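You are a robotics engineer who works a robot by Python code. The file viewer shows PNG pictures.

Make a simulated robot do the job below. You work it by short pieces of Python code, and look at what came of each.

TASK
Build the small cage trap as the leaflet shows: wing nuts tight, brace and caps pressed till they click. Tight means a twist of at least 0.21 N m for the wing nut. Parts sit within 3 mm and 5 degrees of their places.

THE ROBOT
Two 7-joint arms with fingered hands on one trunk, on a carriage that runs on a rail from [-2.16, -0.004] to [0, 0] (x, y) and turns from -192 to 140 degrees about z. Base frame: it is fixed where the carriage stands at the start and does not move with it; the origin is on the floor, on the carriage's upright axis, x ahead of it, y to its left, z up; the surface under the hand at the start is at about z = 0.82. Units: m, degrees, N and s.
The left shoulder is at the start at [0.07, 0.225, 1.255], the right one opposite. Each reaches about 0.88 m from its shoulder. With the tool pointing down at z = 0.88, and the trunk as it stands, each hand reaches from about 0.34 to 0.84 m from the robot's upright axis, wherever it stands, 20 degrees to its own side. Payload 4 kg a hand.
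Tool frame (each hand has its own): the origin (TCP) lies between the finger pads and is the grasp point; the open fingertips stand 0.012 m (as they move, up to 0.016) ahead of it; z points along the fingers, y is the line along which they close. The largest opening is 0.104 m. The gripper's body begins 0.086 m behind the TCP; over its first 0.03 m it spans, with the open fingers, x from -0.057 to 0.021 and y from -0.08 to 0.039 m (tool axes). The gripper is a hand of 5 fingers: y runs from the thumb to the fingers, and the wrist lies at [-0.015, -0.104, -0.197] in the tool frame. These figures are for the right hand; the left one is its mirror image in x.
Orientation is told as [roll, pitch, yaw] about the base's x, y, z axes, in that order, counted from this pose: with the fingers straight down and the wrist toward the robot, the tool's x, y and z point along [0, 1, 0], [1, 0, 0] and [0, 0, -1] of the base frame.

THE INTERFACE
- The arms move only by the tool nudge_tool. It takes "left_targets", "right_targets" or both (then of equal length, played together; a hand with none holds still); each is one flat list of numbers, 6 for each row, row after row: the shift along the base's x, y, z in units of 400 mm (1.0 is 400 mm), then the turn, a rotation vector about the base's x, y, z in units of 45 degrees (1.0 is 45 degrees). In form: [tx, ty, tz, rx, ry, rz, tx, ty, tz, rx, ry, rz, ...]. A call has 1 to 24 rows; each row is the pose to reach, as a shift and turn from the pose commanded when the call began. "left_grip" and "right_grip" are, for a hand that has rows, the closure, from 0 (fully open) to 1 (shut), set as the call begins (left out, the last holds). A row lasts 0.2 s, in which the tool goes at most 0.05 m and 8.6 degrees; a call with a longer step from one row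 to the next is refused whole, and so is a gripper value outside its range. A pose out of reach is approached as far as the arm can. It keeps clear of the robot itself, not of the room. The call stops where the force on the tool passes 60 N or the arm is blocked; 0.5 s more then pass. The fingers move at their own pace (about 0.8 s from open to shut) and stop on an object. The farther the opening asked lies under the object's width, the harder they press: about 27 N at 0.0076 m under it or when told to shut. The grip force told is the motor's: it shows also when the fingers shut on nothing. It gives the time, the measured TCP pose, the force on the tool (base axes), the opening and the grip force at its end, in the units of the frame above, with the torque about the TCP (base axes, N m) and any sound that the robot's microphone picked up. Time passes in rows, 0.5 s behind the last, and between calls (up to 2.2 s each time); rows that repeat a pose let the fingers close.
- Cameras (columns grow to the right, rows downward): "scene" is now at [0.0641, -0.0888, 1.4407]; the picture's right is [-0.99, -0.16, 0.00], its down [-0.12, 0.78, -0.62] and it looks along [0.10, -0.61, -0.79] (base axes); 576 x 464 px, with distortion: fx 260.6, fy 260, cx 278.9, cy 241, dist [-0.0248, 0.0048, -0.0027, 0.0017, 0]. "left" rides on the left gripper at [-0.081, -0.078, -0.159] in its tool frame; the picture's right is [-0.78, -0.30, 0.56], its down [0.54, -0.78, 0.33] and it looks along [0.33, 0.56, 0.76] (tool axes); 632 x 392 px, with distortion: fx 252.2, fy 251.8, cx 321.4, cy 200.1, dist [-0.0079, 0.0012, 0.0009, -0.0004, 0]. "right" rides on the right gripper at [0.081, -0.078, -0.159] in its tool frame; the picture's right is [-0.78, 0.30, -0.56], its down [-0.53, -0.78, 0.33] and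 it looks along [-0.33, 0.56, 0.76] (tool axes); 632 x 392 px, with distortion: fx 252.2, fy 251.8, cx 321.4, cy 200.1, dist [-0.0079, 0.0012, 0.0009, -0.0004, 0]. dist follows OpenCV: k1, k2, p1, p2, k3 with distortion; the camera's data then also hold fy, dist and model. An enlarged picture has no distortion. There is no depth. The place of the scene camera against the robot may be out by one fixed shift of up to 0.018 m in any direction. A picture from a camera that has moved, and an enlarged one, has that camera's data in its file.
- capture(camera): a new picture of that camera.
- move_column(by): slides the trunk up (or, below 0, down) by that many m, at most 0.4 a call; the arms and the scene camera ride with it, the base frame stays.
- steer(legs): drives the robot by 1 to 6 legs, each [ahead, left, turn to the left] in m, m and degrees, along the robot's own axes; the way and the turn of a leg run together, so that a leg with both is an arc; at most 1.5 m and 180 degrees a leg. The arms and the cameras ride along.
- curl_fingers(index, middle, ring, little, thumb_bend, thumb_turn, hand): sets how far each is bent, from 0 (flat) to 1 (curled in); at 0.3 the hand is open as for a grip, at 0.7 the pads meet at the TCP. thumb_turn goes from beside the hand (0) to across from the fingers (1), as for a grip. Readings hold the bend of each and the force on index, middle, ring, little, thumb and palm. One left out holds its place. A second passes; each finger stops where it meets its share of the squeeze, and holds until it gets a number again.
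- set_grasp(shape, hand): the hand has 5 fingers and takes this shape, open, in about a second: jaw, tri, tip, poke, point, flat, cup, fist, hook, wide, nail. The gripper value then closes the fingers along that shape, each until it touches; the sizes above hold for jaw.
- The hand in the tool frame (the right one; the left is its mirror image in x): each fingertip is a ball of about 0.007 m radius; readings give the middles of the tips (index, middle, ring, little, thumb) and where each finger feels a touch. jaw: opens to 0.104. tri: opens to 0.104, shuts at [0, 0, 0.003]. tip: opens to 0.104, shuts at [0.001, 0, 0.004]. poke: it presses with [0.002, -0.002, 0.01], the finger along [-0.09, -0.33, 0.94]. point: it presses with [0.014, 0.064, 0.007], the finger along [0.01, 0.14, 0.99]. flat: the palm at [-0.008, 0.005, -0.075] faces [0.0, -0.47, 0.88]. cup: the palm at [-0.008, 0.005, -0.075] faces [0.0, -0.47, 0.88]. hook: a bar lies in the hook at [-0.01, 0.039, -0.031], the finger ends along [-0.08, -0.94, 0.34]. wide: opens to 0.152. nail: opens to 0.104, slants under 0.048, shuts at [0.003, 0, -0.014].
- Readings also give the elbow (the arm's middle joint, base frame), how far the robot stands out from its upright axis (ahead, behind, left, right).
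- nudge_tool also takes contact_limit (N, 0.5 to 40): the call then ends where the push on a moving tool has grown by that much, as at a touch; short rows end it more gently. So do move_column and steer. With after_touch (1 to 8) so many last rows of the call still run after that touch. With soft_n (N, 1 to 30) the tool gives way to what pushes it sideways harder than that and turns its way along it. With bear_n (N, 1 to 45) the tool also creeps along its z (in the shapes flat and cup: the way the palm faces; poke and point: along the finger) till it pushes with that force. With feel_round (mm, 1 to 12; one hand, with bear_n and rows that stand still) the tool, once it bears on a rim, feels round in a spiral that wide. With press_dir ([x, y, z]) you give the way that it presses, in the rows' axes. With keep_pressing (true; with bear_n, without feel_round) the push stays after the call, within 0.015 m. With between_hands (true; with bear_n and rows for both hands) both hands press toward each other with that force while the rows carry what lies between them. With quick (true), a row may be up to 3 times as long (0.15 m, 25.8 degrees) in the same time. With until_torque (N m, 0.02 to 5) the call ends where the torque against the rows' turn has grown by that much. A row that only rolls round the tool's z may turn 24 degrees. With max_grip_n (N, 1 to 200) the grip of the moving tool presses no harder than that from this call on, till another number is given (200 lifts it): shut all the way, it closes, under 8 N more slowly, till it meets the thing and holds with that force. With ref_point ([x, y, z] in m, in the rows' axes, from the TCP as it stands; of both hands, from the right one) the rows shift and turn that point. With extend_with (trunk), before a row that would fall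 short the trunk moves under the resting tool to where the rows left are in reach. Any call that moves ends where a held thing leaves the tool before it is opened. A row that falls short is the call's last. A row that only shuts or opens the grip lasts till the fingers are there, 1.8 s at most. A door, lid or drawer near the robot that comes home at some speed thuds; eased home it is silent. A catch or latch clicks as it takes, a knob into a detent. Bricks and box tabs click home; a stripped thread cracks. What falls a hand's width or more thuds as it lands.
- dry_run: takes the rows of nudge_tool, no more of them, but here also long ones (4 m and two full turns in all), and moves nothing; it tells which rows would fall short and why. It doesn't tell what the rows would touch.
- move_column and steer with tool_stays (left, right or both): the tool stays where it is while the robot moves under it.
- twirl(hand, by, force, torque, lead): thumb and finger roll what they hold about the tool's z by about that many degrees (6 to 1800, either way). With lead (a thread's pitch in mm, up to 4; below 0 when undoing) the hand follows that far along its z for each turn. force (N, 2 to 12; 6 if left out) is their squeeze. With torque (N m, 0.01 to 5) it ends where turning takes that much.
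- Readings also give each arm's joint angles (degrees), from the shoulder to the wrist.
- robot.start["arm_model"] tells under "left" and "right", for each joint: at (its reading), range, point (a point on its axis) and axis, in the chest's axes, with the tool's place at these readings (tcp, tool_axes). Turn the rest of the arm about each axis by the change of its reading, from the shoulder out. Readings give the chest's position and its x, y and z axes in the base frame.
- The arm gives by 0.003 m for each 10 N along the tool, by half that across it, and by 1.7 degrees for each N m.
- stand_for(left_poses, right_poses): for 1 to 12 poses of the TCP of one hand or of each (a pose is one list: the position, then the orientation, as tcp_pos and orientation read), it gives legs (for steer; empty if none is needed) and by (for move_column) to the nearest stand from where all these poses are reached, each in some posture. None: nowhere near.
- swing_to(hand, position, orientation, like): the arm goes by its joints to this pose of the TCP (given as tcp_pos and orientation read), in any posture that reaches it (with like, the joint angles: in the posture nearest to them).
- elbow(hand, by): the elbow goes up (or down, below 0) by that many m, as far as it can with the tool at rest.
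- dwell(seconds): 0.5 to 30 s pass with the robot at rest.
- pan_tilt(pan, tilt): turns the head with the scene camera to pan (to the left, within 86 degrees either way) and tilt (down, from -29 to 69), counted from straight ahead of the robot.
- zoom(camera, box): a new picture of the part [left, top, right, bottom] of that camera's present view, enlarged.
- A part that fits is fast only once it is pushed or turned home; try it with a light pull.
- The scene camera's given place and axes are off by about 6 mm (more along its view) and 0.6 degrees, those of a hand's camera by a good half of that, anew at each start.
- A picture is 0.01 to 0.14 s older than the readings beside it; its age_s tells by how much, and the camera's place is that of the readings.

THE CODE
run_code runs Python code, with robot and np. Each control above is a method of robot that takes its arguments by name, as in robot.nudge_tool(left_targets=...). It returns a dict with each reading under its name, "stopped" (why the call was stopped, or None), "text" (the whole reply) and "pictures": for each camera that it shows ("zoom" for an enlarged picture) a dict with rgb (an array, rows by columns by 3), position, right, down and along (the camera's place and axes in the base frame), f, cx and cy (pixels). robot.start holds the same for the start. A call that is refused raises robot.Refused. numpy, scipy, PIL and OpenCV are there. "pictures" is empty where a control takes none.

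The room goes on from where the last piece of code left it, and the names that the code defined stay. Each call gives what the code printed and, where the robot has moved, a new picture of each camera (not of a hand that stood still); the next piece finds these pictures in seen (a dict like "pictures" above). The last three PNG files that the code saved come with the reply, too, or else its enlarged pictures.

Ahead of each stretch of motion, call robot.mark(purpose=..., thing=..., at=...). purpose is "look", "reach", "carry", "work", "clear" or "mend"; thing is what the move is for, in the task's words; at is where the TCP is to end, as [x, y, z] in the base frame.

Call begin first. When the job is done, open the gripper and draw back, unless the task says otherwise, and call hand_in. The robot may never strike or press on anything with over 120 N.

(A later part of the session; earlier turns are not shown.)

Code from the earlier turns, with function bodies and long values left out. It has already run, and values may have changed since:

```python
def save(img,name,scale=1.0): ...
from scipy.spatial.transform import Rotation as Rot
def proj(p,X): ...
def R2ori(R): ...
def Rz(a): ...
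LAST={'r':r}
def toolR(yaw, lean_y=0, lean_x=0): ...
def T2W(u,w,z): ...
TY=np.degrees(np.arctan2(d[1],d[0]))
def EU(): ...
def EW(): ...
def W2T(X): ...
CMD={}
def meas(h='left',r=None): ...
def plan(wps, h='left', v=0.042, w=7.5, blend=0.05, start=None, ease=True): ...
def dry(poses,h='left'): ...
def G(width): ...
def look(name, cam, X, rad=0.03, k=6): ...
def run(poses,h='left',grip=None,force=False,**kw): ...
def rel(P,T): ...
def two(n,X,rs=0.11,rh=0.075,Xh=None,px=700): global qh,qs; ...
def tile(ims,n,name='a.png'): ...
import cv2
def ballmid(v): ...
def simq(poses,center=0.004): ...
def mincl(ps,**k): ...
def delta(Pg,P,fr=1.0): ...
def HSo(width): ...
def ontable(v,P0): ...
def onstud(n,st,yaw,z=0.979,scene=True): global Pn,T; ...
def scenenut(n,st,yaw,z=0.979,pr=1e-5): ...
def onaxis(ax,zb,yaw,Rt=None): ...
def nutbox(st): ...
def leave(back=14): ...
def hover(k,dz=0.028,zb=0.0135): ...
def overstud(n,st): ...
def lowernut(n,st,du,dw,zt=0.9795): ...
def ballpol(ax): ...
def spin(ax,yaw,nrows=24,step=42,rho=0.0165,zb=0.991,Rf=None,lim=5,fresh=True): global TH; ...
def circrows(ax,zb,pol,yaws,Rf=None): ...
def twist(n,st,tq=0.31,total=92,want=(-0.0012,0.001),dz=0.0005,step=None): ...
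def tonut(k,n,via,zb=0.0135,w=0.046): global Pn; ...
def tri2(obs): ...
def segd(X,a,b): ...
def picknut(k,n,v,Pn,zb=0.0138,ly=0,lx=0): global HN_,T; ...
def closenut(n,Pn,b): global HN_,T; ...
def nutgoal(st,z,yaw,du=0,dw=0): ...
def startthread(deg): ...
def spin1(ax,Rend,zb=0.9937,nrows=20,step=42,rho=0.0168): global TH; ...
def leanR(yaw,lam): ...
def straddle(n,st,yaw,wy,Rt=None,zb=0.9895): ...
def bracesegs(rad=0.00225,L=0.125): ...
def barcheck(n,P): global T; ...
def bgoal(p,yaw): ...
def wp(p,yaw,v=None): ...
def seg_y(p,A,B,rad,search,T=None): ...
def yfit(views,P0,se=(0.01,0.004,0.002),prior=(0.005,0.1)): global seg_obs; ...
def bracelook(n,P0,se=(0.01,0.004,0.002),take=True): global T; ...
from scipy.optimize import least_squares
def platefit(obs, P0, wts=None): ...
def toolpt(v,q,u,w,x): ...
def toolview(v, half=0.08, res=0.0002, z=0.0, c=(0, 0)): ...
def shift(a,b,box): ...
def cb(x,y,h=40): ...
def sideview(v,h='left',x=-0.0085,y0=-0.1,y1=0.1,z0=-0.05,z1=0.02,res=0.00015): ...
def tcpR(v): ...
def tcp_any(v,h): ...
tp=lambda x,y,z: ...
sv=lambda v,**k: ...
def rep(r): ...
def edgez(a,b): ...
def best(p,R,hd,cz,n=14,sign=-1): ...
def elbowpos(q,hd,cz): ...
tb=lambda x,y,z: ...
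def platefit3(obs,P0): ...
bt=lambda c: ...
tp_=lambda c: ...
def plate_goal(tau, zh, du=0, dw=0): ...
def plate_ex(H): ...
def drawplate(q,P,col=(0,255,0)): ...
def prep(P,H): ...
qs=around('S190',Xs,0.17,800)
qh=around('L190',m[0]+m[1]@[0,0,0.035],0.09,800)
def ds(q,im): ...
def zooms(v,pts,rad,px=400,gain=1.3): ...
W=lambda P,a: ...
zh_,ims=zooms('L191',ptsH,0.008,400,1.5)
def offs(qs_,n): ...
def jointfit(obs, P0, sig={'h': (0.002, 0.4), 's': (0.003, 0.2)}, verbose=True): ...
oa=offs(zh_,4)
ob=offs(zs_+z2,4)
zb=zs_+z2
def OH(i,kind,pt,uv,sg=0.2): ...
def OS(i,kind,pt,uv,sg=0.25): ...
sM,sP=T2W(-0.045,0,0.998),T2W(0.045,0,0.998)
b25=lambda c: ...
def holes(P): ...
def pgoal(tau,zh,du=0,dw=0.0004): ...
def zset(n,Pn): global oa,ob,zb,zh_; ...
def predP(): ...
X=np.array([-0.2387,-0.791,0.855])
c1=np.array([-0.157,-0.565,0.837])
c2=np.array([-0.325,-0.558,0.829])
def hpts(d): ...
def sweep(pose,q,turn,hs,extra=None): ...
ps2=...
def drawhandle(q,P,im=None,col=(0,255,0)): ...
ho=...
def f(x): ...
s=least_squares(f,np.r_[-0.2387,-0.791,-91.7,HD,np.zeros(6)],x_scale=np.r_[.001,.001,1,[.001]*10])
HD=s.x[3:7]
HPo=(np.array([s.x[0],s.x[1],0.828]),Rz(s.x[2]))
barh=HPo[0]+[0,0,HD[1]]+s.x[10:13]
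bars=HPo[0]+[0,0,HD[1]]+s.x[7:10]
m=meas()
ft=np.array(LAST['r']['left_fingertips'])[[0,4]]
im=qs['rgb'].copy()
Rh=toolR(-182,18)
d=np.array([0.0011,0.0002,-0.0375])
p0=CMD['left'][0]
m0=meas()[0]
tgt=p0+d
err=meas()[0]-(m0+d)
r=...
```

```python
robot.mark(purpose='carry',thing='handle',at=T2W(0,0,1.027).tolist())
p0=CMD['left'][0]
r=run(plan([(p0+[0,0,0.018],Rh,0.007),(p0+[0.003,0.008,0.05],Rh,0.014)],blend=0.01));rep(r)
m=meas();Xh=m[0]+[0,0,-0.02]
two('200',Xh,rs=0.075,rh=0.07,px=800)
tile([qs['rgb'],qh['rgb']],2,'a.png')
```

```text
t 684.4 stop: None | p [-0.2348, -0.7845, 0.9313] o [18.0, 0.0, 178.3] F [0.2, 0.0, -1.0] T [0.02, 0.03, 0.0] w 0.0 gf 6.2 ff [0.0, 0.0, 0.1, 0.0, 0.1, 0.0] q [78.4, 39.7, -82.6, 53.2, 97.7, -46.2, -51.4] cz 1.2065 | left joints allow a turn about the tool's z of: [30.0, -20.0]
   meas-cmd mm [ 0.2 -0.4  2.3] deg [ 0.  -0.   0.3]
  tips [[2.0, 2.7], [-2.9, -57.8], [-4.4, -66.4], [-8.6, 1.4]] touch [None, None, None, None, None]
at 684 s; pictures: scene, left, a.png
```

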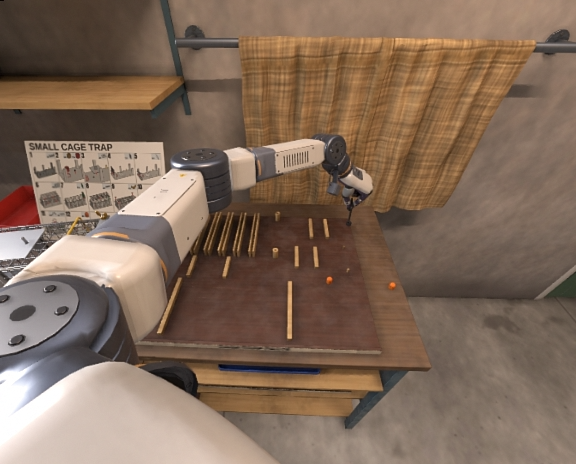

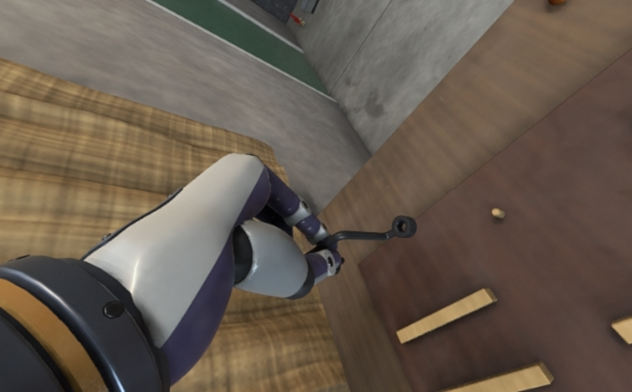

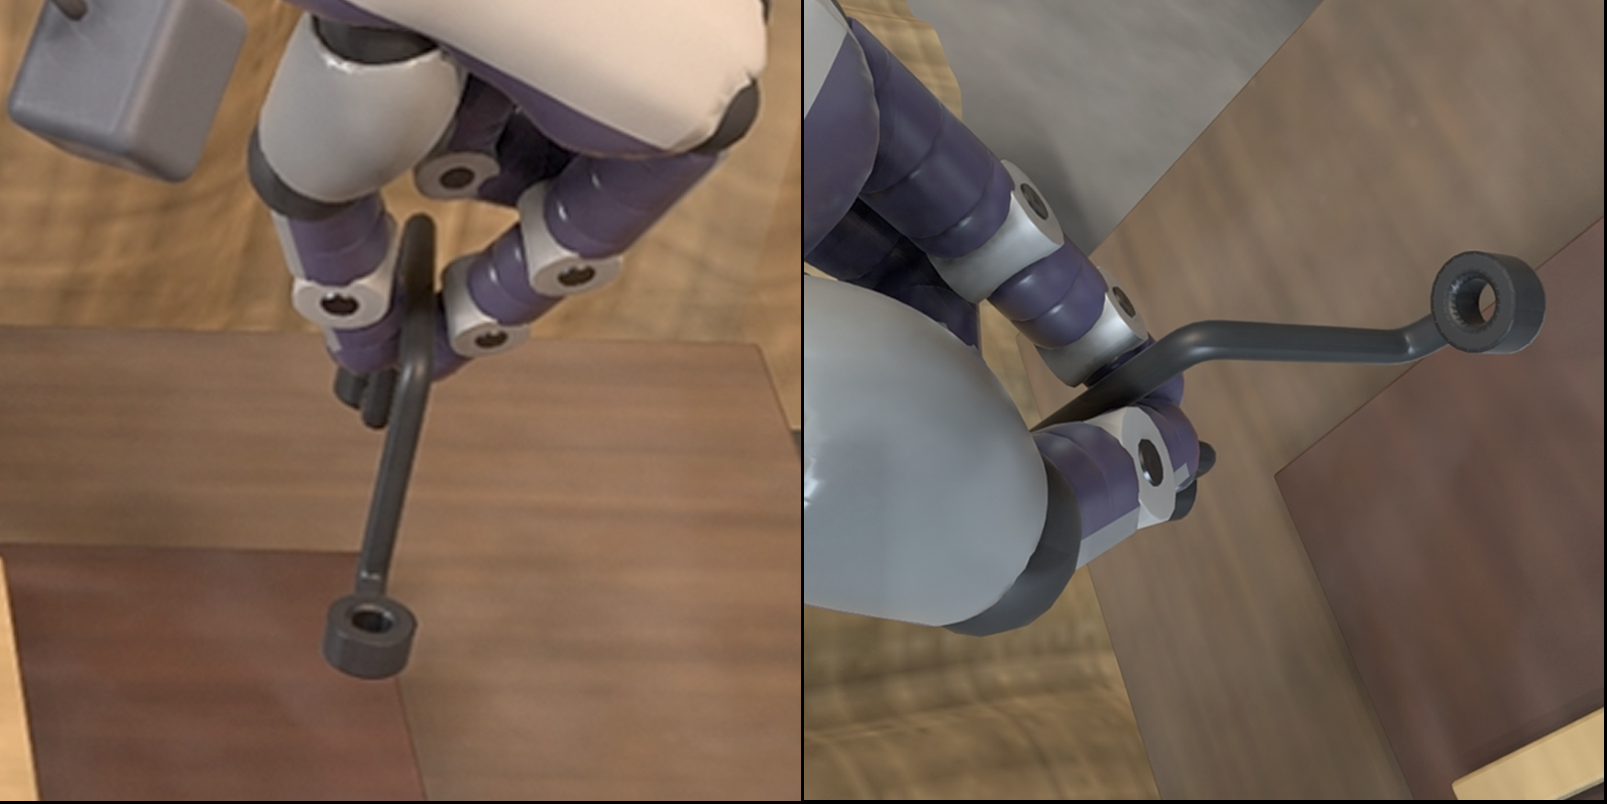

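```python
M=hpts(HD)
def hobs(cam,q,D,sg=0.4): return [(cam,q,'p',M[k],uv,sg) for k,uv in D.items()]
obs=hobs('s',qs,dict(rN=(371,620),tN=(416,372),tF=(420,230),lN=(371,582),lF=(376,414)))+hobs('h',qh,dict(rN=(669,301),tN=(399,340),lN=(608,347),lF=(397,458)))
m=meas();P0=(m[0]+[0,0,-0.046],Rz(-85))
P=jointfit(obs,P0,sig={'h':(0.001,0.3),'s':(0.002,0.2)})
Hh=rel(P,m);print(np.round(P[0],4),np.round(Rot.from_matrix(P[1]).as_euler('xyz',degrees=True),1),'bar mid in tool',np.round(Hh[0]+Hh[1]@[0,0,HD[1]],4))
tile([drawhandle(qs,P),drawhandle(qh,P)],2,'a.png')
```

```text
res [[0.3, 0.3], [-0.1, 2.2], [-0.2, -3.9], [-0.3, -1.4], [0.2, 2.7], [1.6, 0.1], [-0.2, -0.5], [-2.7, 0.7], [1.3, -0.3]]
sd mm [1.08 1.37 1.53] deg [0.35 0.42 0.32]
h [ 0.3 -0.   0.4] [-0.07  0.1   0.04]
s [-1.2  0.2 -1.4] [ 0.03 -0.04 -0.02]
[-0.2315 -0.7796  0.8885] [  -0.6    3.3 -100.6] bar mid in tool [-0.     -0.0033 -0.0069]
at 684 s; pictures: a.png
```

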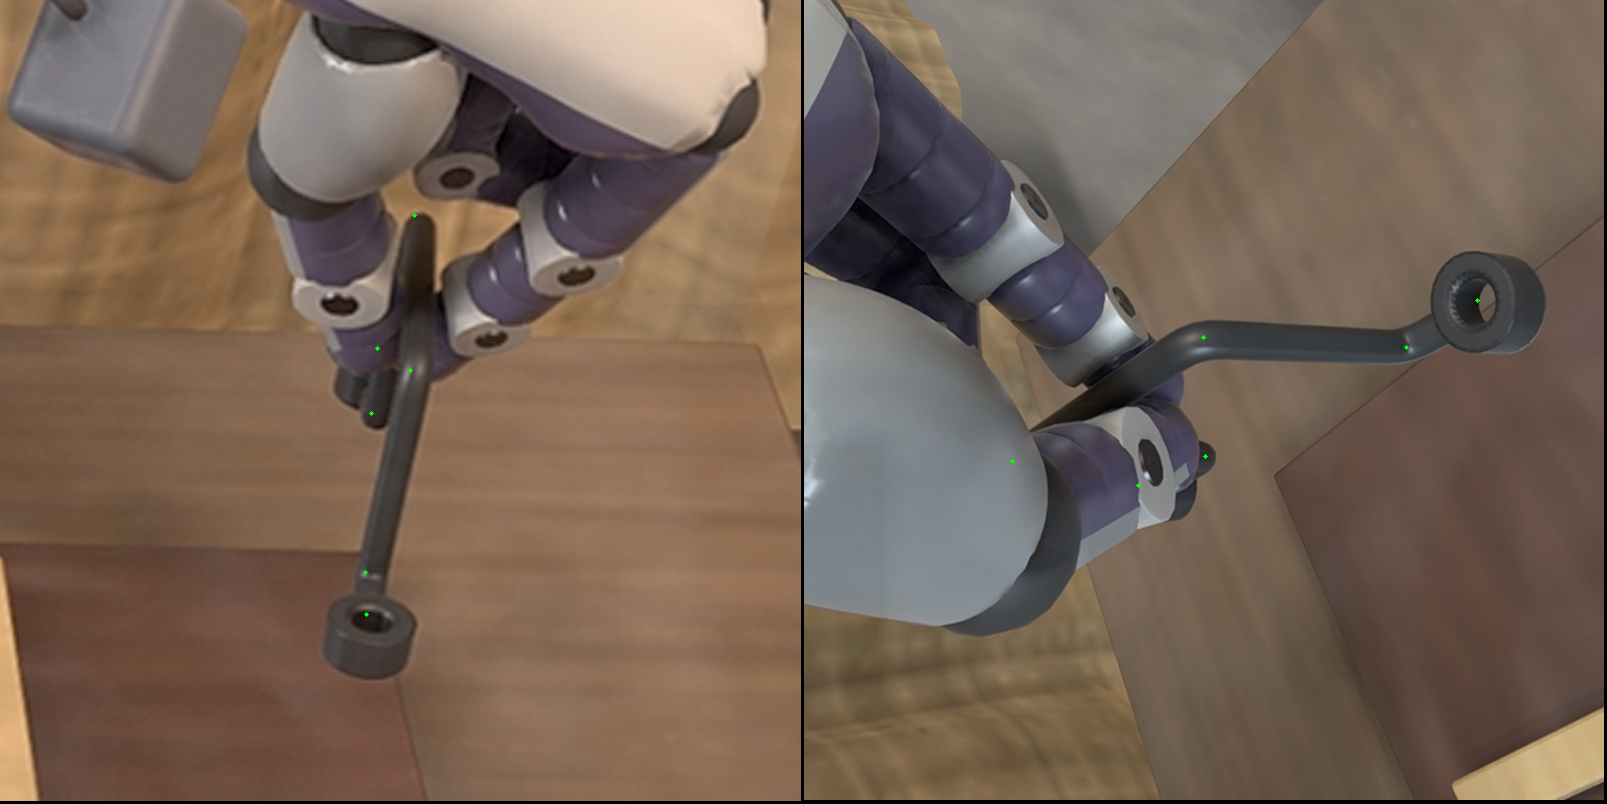

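```python
def handle_ex(H):
    pts=[(-0.045,0,0.004,0.0095),(0.045,0,0.004,0.0095)]+[(s*0.027,0,z,0.003) for s in(-1,1) for z in(0.005,0.025,0.05)]
    return np.array([list(H[0]+H[1]@np.array(p[:3]))+[p[3]] for p in pts])
dyaw=TY-np.degrees(np.arctan2(P[1][1,0],P[1][0,0]));print(dyaw)
Rt=Rz(dyaw)@m[1];print(np.round(R2ori(Rt),1))
off=Rt@Hh[0]
pt=T2W(0,0,1.016)-off;print(np.round(pt,4))
Rt=toolR(R2ori(Rt)[2],18)
p0,R0=CMD['left']
ps=plan([(np.array([-0.12,-0.70,1.04]),toolR(-165,18)),(np.array([0.25,-0.58,1.10]),toolR(-100,18)),(pt+[-0.01,0,0.03],Rt,0.04),(pt,Rt,0.015)],blend=0.12,v=0.04,w=6)
print(len(ps),dry(ps)[:300]);c=mincl(ps,hs=HSo(0.0),extra=handle_ex(Hh),skip=('handle',),top=4);print(simq(ps)[::3])
print(dry(ps+[(pt-[0,0,0.036],Rt)])[:200])
```

```text
112.47458301918184
[ 18.    0.  -69.2]
[ 0.6135 -0.5219  1.0588]
27 every row is in reach
left fingertips at the last pose, as now bent (base frame): [[0.612, -0.525, 1.055], [0.603, -0.523, 1.117], [0.614, -0.517, 1.129], [0.623, -0.513, 1.138], [0.61, -0.515, 1.057]]
clear mm: [(9.9, 'hs1', 'part', 26), (15.1, 'hs0', 'part', 26), (27.9, 'gplate', 'part', 26), (30.9, 'roofp', 'part', 26)] | rows 27 ik err 0.0000 q_end [ 98. 143. -81.  95.  62. -71.   6.]
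[[ 79.  44. -84.  61.  94. -46. -44.   0.]
 [ 87.  61. -86.  90.  79. -51. -13.   0.]
 [ 91.  78. -84. 111.  69. -63.  10.   0.]
 [ 92.  93. -81. 124.  65. -73.  24.   0.]
 [ 92. 107. -77. 131.  65. -81.  31.   0.]
 [ 92. 124. -74. 132.  66. -83.  31.   0.]
 [ 92. 137. -75. 125.  67. -79.  23.   0.]
 [ 94. 143. -76. 111.  66. -76.  14.   0.]
 [ 96. 143. -78.  96.  63. -72.   7.   0.]]
every row is in reach
left fingertips at the last pose, as now bent (base frame): [[0.612, -0.525, 1.019], [0.603, -0.523, 1.081], [0.614, -0.517, 1.093], [0.623, -0.513, 1.102], [0.61, -0.515, 1.021]
at 684 s; pictures: scene
```

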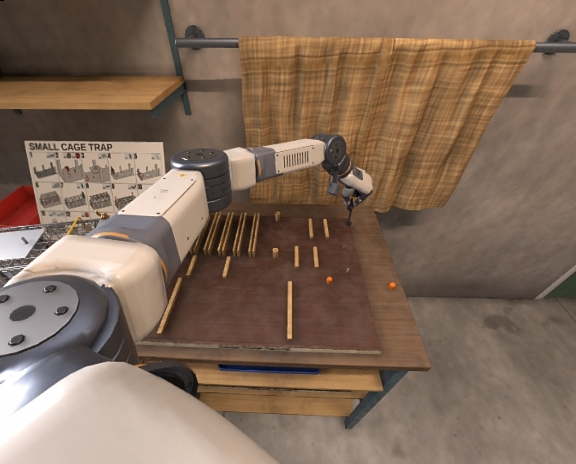

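```python
r=robot.pan_tilt(pan=78,tilt=38);LAST['r']=r
look('S201','scene',T2W(0,0,0.995),0.085,6)
ps=plan([(np.array([-0.11,-0.69,1.045]),toolR(-165,18)),(np.array([0.25,-0.58,1.10]),toolR(-100,18)),(pt+[-0.012,0,0.026],Rt,0.046),(pt,Rt,0.02)],blend=0.12,v=0.046,w=7)
print(len(ps));c=mincl(ps,hs=HSo(0.0),extra=handle_ex(Hh),skip=('handle',),top=4)
if len(ps)<=24 and c>8:
    r=run(ps);rep(r)
    two('202',T2W(0,0,1.02),rs=0.085,rh=0.075,px=800)
    m=meas();Pn=(m[0]+m[1]@Hh[0],m[1]@Hh[1])
    tile([ds(qs,drawhandle(qs,Pn)),ds(qh,drawhandle(qh,Pn))],2,'a.png')
```

```text
24
clear mm: [(9.9, 'hs1', 'part', 23), (15.1, 'hs0', 'part', 23), (27.9, 'gplate', 'part', 23), (30.9, 'roofp', 'part', 23)] | rows 24 ik err 0.0000 q_end [ 98. 143. -81.  95.  62. -70.   6.]
t 691.3 stop: None | p [0.6117, -0.5213, 1.0595] o [18.0, 0.0, -69.0] F [0.6, 0.1, -0.5] T [-0.03, -0.02, 0.01] w 0.0 gf 5.8 ff [0.1, 0.0, 0.1, 0.0, 0.0, 0.0] q [102.8, 143.0, -80.1, 96.1, 59.3, -74.2, 4.9] cz 1.2084 | left joints allow a turn about the tool's z of: [150.0, -180.0]
   meas-cmd mm [-1.8  0.6  0.7] deg [-0.    0.    0.23]
  tips [[2.0, 2.7], [-2.9, -57.8], [-4.4, -66.4], [-8.6, 1.4]] touch [None, None, None, None, None]
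at 691 s; pictures: scene, left, a.png
```

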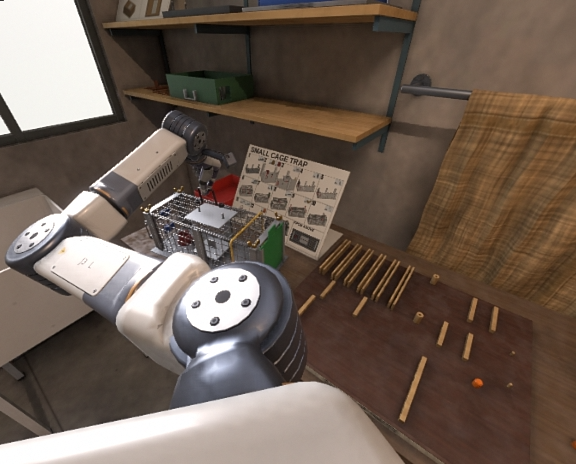

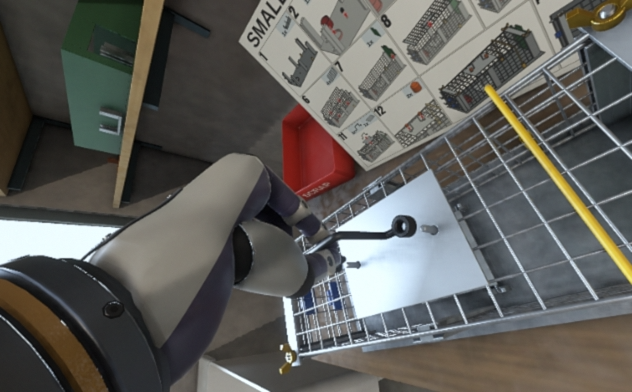

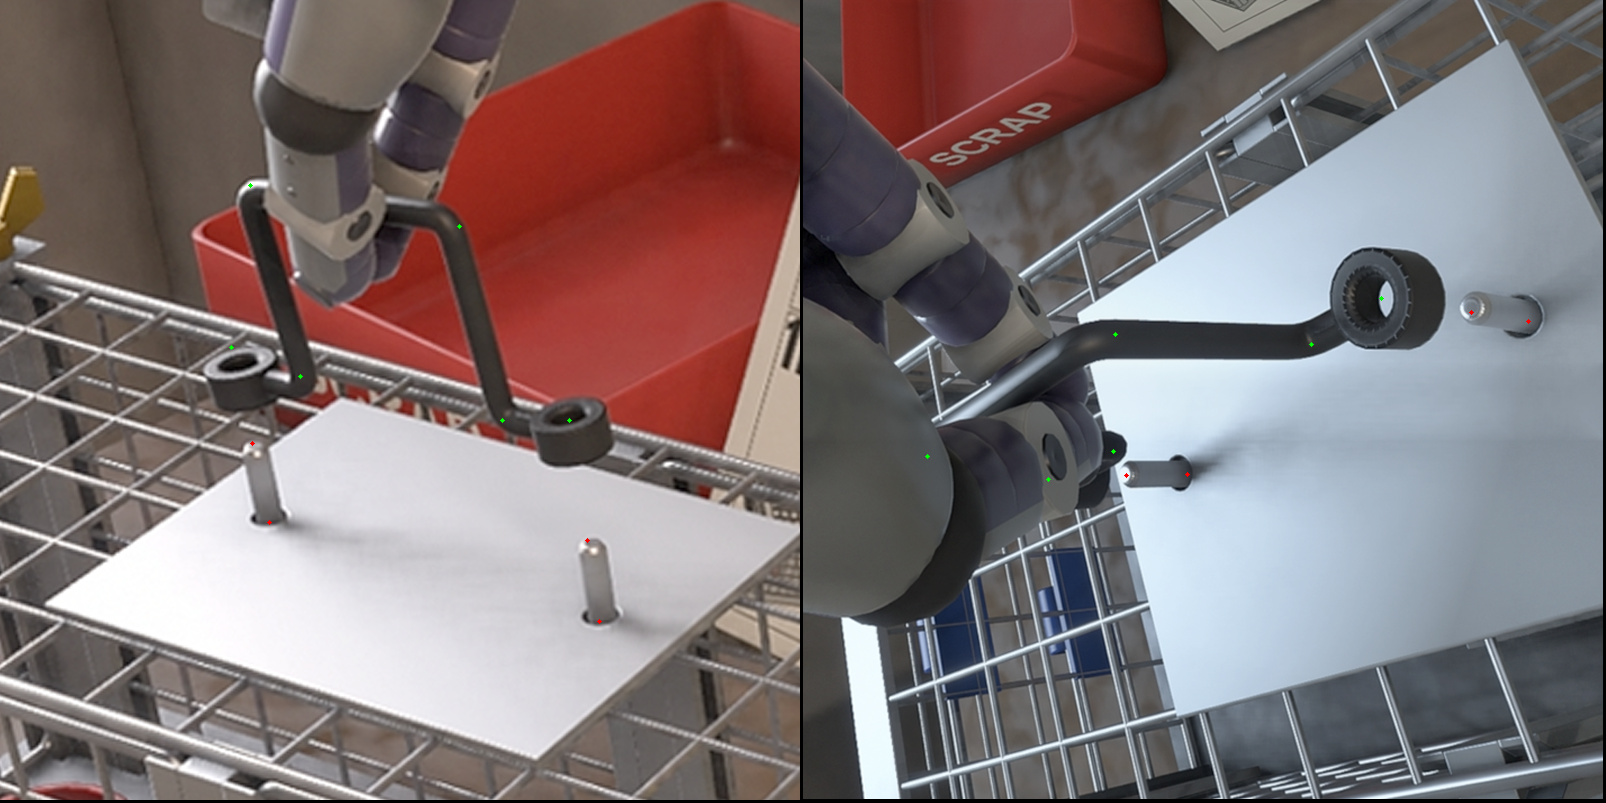

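```python
def zset2(n,Pn):
    global zh_,zb,oa,ob
    zh_,ims=zooms('L'+n,[W(Pn,M['rN']),sM,sP,W(Pn,M['lF'])],0.013,400,1.6)
    zb,im2=zooms('S'+n,[W(Pn,M['rN']),W(Pn,M['rF']),sM,sP],0.016,400,1.6)
    tile(ims,4,'a.png');tile(im2,4,'b.png');oa=offs(zh_,4);ob=offs(zb,4)
zset2('202',Pn)
```

```text
at 691 s; pictures: a.png, b.png
```

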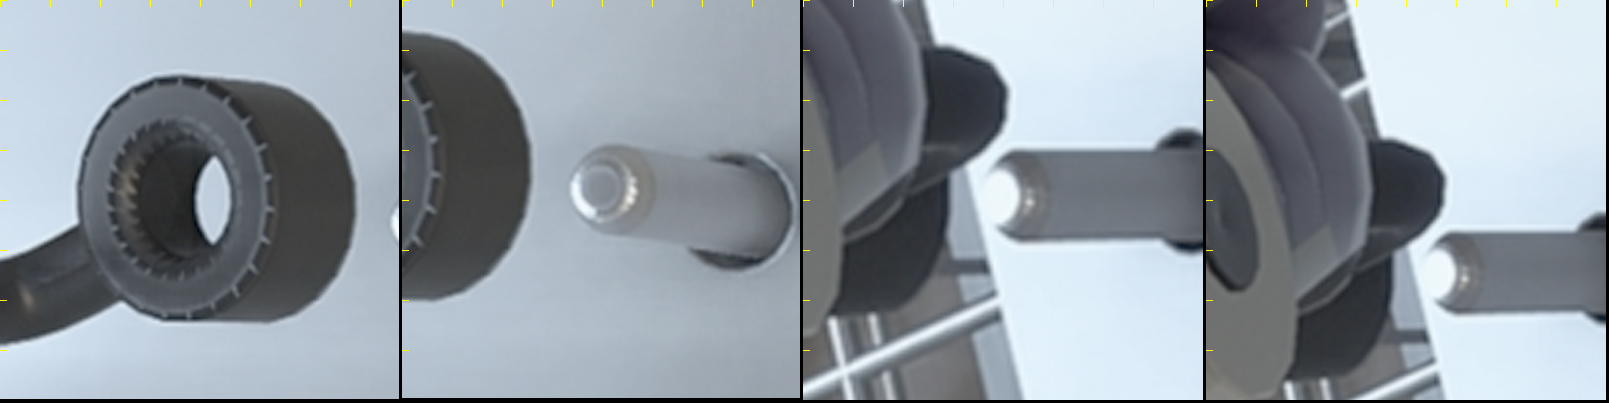

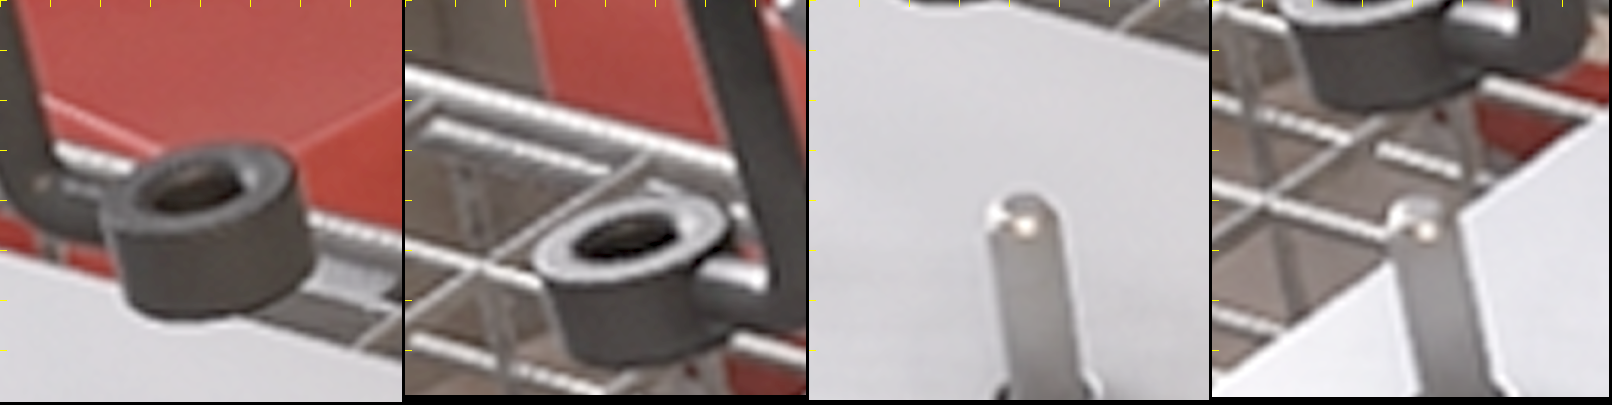

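```python
rNb,rFb=(-0.045,0,0),(0.045,0,0)
M['rN']=(-0.045,0,0.008);M['rF']=(0.045,0,0.008)
obs=[OH(0,'p',M['rN'],(177,197)),OH(0,'p',rNb,(262,202),0.4),OH(1,'w',sM,(600,186)),OH(2,'w',sP,(1001,193)),OH(3,'p',(0.0275,0,0.0045),(1400,187),0.5),
OS(0,'p',M['rN'],(198,186)),OS(0,'p',rNb,(216,272),0.4),OS(1,'p',M['rF'],(633,238)),OS(2,'w',sM,(1023,205)),OS(3,'w',sP,(1418,210))]
obs+=hobs('s',qs,dict(tN=(451,213),tF=(249,191)),0.8)+hobs('h',qh,dict(tN=(1108-803,336)),0.8)
P=jointfit(obs,Pn)
def rings(P):
    for a in (rNb,rFb): print('ring bottom u,w,z mm',np.round((np.array(W2T(W(P,a)))-[a[0],0,0])*1000,1))
    print('roll,pitch,yaw',np.round(Rot.from_matrix(Rz(-TY)@P[1]).as_euler('xyz',degrees=True),1))
rings(P);T=meas();Hm=rel(P,T);print('bar mid in tool',np.round(Hm[0]+Hm[1]@[0,0,HD[1]],4))
```

```text
res [[0.2, 0.1], [-0.7, 0.2], [0.2, 0.2], [-0.4, -0.1], [2.3, -0.3], [-0.1, -0.1], [0.9, 0.7], [-0.5, -0.9], [-1.0, 0.0], [1.0, 0.1], [-0.2, 1.2], [-0.0, 0.0], [-2.4, -0.2]]
sd mm [0.53 0.35 0.49] deg [0.75 0.31 0.27]
h [-0.3 -0.6  0.3] [-0.04 -0.42  0.3 ]
s [-2.1  0.6  0.3] [0.01 0.12 0.15]
ring bottom u,w,z mm [  -1.2    1.6 1022. ]
ring bottom u,w,z mm [  -1.8    0.  1011.3]
roll,pitch,yaw [ 0.2  6.8 -1. ]
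bar mid in tool [ 0.0027 -0.0018 -0.0057]
at 691 s; pictures: none, as the robot has not moved
```

```python
def hgoal(P,zP):
    e=Rot.from_matrix(Rz(-TY)@P[1]).as_euler('xyz',degrees=True)
    R=Rz(TY)@Rot.from_euler('xyz',[e[0],e[1],0],degrees=True).as_matrix()
    mid=T2W(0,0,0);p=mid-R@np.array([0,0,0.004]);p[2]=zP-(R@np.array(rFb))[2];return p,R
T=meas();p1,R1=delta(hgoal(P,1.001),P);print(np.round((p1-CMD['left'][0])*1000,1))
r=run(plan([(p1,R1,0.004)],w=1));Pn=predP();rings(Pn)
two('203',T2W(0,0,1.015),rs=0.085,rh=0.075,px=800)
tile([qs['rgb'],qh['rgb']],2,'c.png');zset2('203',Pn)
```

```text
[  1.2  -0.5 -10.3]
t 692.5 stop: None | p [0.6127, -0.5217, 1.0496] o [17.8, 0.1, -68.0] F [0.4, -0.3, -0.1] T [0.02, -0.04, 0.01] w 0.0 gf 5.8 ff [0.0, 0.1, 0.0, 0.1, 0.0, 0.1] q [103.4, 142.9, -81.9, 95.7, 58.0, -73.2, 6.2] cz 1.2084 | left joints allow a turn about the tool's z of: [150.0, -170.0]
   meas-cmd mm [-2.   0.7  1.1] deg [0.02 0.22 0.22]
ring bottom u,w,z mm [  -0.5    0.2 1012.3]
ring bottom u,w,z mm [  -1.2    0.2 1001.3]
roll,pitch,yaw [0.3 7.  0. ]
at 693 s; pictures: scene, left, c.png, a.png, b.png
```

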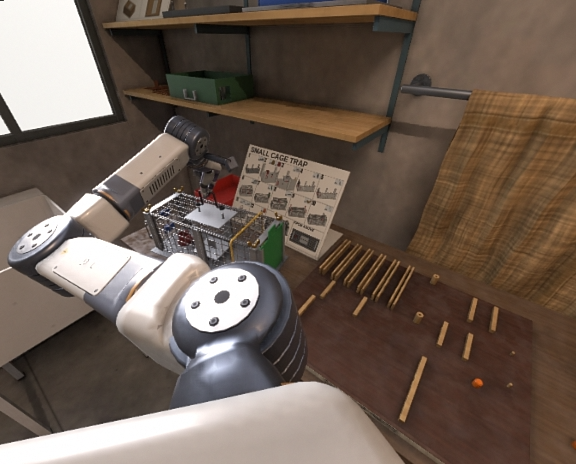

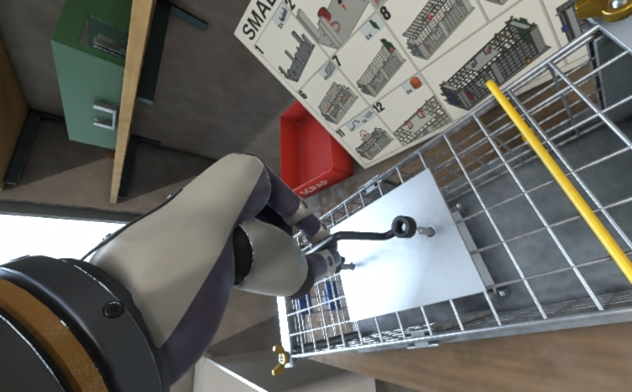

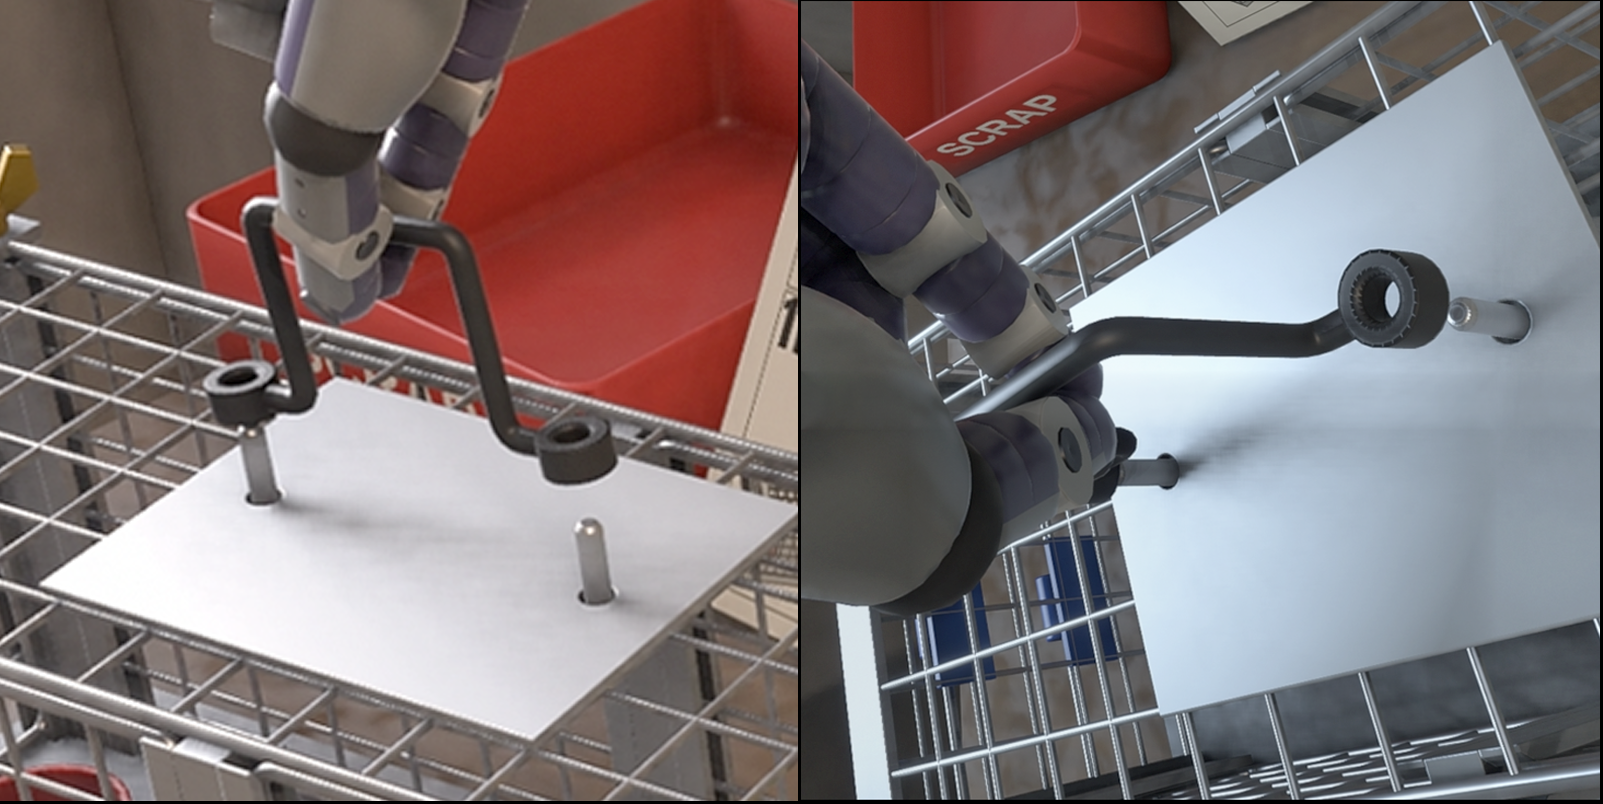

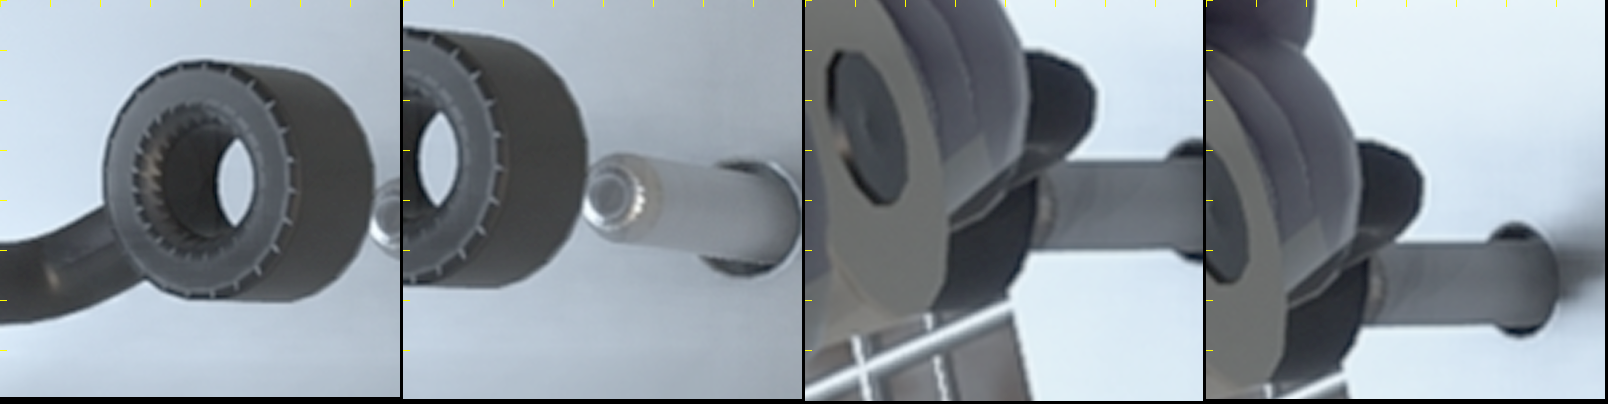

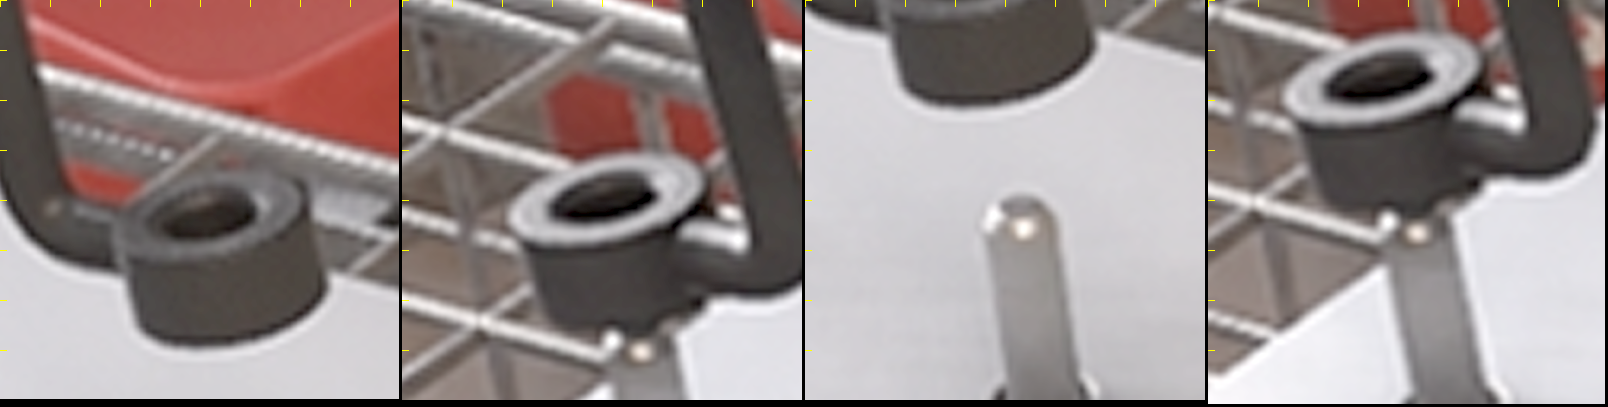

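```python
obs=[OH(0,'p',M['rN'],(201,180)),OH(0,'p',rNb,(283,185),0.4),OH(1,'w',sM,(610,195)),OH(3,'p',(0.0285,0,0.0045),(1378,188),0.5),OH(3,'w',T2W(0.045,0,0.9797),(1517,279),0.7),
OS(0,'p',M['rN'],(212,214)),OS(0,'p',rNb,(230,300),0.4),OS(1,'p',M['rF'],(608,197)),OS(2,'w',sM,(1022,206)),OS(3,'w',sP,(1411,212))]
obs+=hobs('s',qs,dict(tN=(454,236),tF=(255,210)),0.8)
P=jointfit(obs,Pn);rings(P);T=meas();Hm=rel(P,T)
a=np.array(W2T(W(P,rNb)))-[-0.045,0,0];b_=np.array(W2T(W(P,rFb)))-[0.045,0,0]
if max(abs(a[1]),abs(b_[1]),abs(b_[0]+0.0005))<0.0016:
    p1,R1=delta(hgoal(P,b_[2]-0.018),P);p0=CMD['left'][0];d=p1-p0;print(np.round(d*1000,1))
    ps=[(p0+d*[min(1,k*3),min(1,k*3),k],R1) for k in (0.12,0.28,0.46,0.64,0.82,1.0)]
    r=run(ps,contact_limit=3);Pn=predP();rings(Pn)
    two('204',T2W(0,0,1.005),rs=0.085,rh=0.075,px=800)
    tile([qs['rgb'],qh['rgb']],2,'c.png')
```

```text
res [[-0.0, 0.1], [-0.7, 0.3], [0.1, -0.2], [0.6, 0.1], [0.0, -0.4], [-0.2, -0.3], [0.5, 0.3], [0.1, -0.2], [-1.1, 0.2], [0.7, -0.2], [0.8, 0.7], [-0.6, -0.3]]
sd mm [0.52 0.36 0.48] deg [0.96 0.35 0.29]
h [-1.1 -0.2  1. ] [ 0.11 -0.19  0.01]
s [-2.3  0.8  0.5] [-0.02  0.07  0.16]
ring bottom u,w,z mm [   0.8   -1.2 1010.6]
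ring bottom u,w,z mm [   0.3   -1.1 1001.4]
roll,pitch,yaw [0.4 5.9 0.1]
[ -1.2   1.  -18. ]
t 694.1 stop: None | p [0.612, -0.522, 1.0309] o [18.0, 0.0, -67.9] F [-1.4, -0.3, -0.6] T [-0.02, -0.01, -0.01] w 0.0 gf 6.2 ff [0.0, 0.1, 0.0, 0.0, 0.0, 0.0] q [105.2, 143.6, -84.3, 96.2, 56.3, -72.0, 6.5] cz 1.2073 | left joints allow a turn about the tool's z of: [160.0, -170.0]
   meas-cmd mm [-1.5 -0.5  0.4] deg [ 0.   -0.    0.41]
ring bottom u,w,z mm [  0.2  -1.5 991.8]
ring bottom u,w,z mm [ -0.3  -1.2 982.9]
roll,pitch,yaw [0.3 5.7 0.2]
at 694 s; pictures: scene, left, c.png
```

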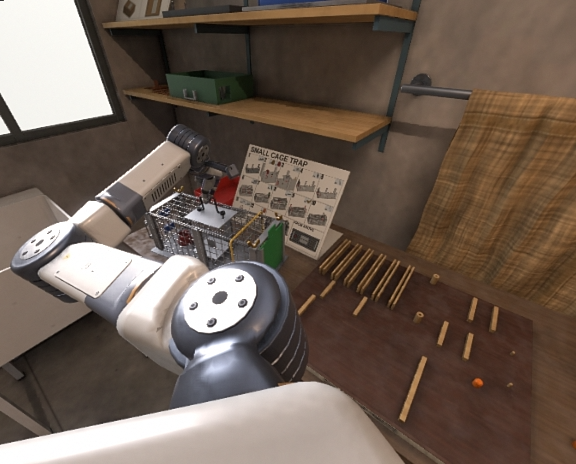

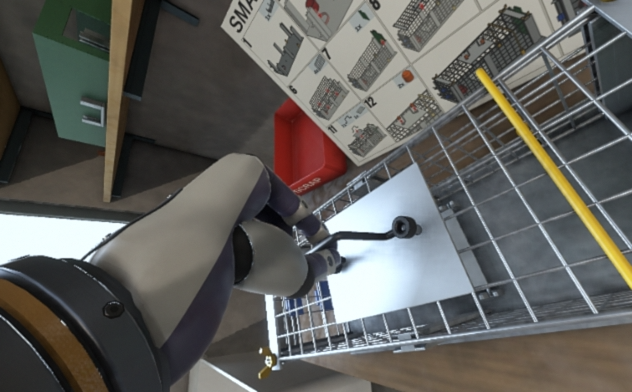

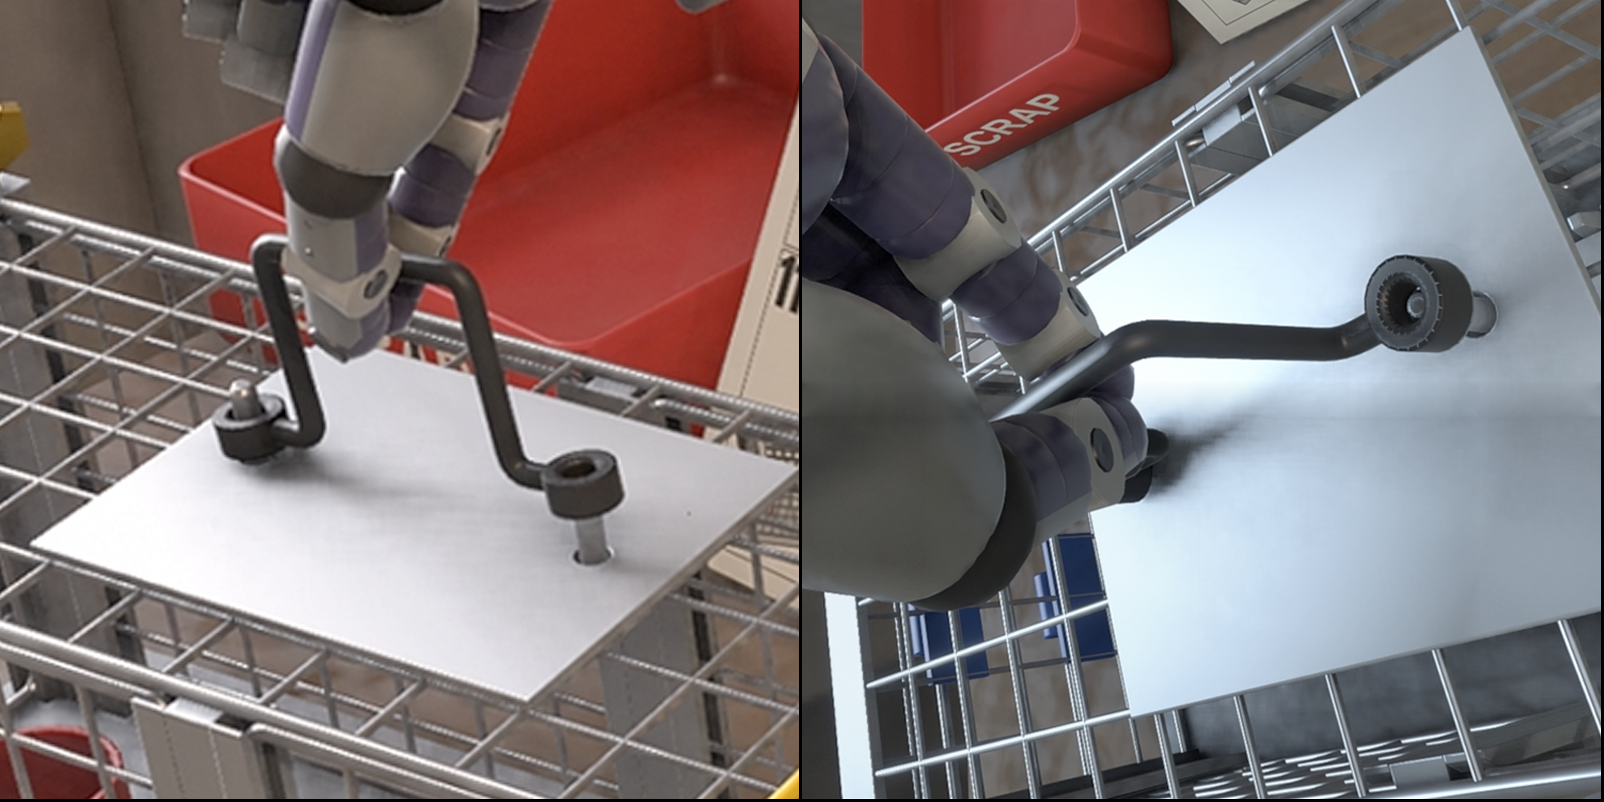

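```python
p0,R0=CMD['left']
r=run([(p0+EW()*0.0006-[0,0,z],R0) for z in (0.003,0.0065,0.009)],contact_limit=3)
if not r['stopped']:
    p0,R0=CMD['left'];tgt=p0+[-0.004,0,0.04]
    robot.mark(purpose='clear',thing='handle',at=tgt.tolist())
    ps=[(p0,R0)]*2+plan([(p0+[0,0,0.02],R0,0.009),(tgt,R0,0.015)],blend=0.008)
    r=run(ps,grip=G(0.028))
two('205',T2W(0,0,1.005),rs=0.085,rh=0.075,px=800)
Pgo=(T2W(0,0,0.9797),Rz(TY))
tile([drawhandle(qs,Pgo),drawhandle(qh,Pgo)],2,'c.png')
```

```text
t 695.1 stop: None | p [0.6123, -0.5211, 1.0214] o [17.9, 0.1, -68.0] F [0.1, -0.5, 0.1] T [0.0, -0.01, 0.02] w 0.0 gf 6.2 ff [0.1, 0.0, 0.0, 0.0, 0.1, 0.1] q [105.9, 144.2, -85.9, 96.6, 55.6, -70.9, 7.0] cz 1.2073 | left joints allow a turn about the tool's z of: [160.0, -170.0]
   meas-cmd mm [-1.1 -0.2 -0.1] deg [0.06 0.13 0.31]
t 697.7 stop: None | p [0.6066, -0.521, 1.061] o [17.9, 0.1, -68.0] F [0.3, -1.2, 0.9] T [0.03, -0.02, -0.02] w 0.0277 gf 0.0 ff [0.0, 0.0, 0.0, 0.0, 0.0, 0.1] q [102.4, 142.9, -79.9, 97.1, 58.7, -75.0, 6.9] cz 1.2073 | left joints allow a turn about the tool's z of: [160.0, -170.0]
   meas-cmd mm [-2.8 -0.1 -0.5] deg [0.06 0.13 0.31]
at 698 s; pictures: scene, left, c.png
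```

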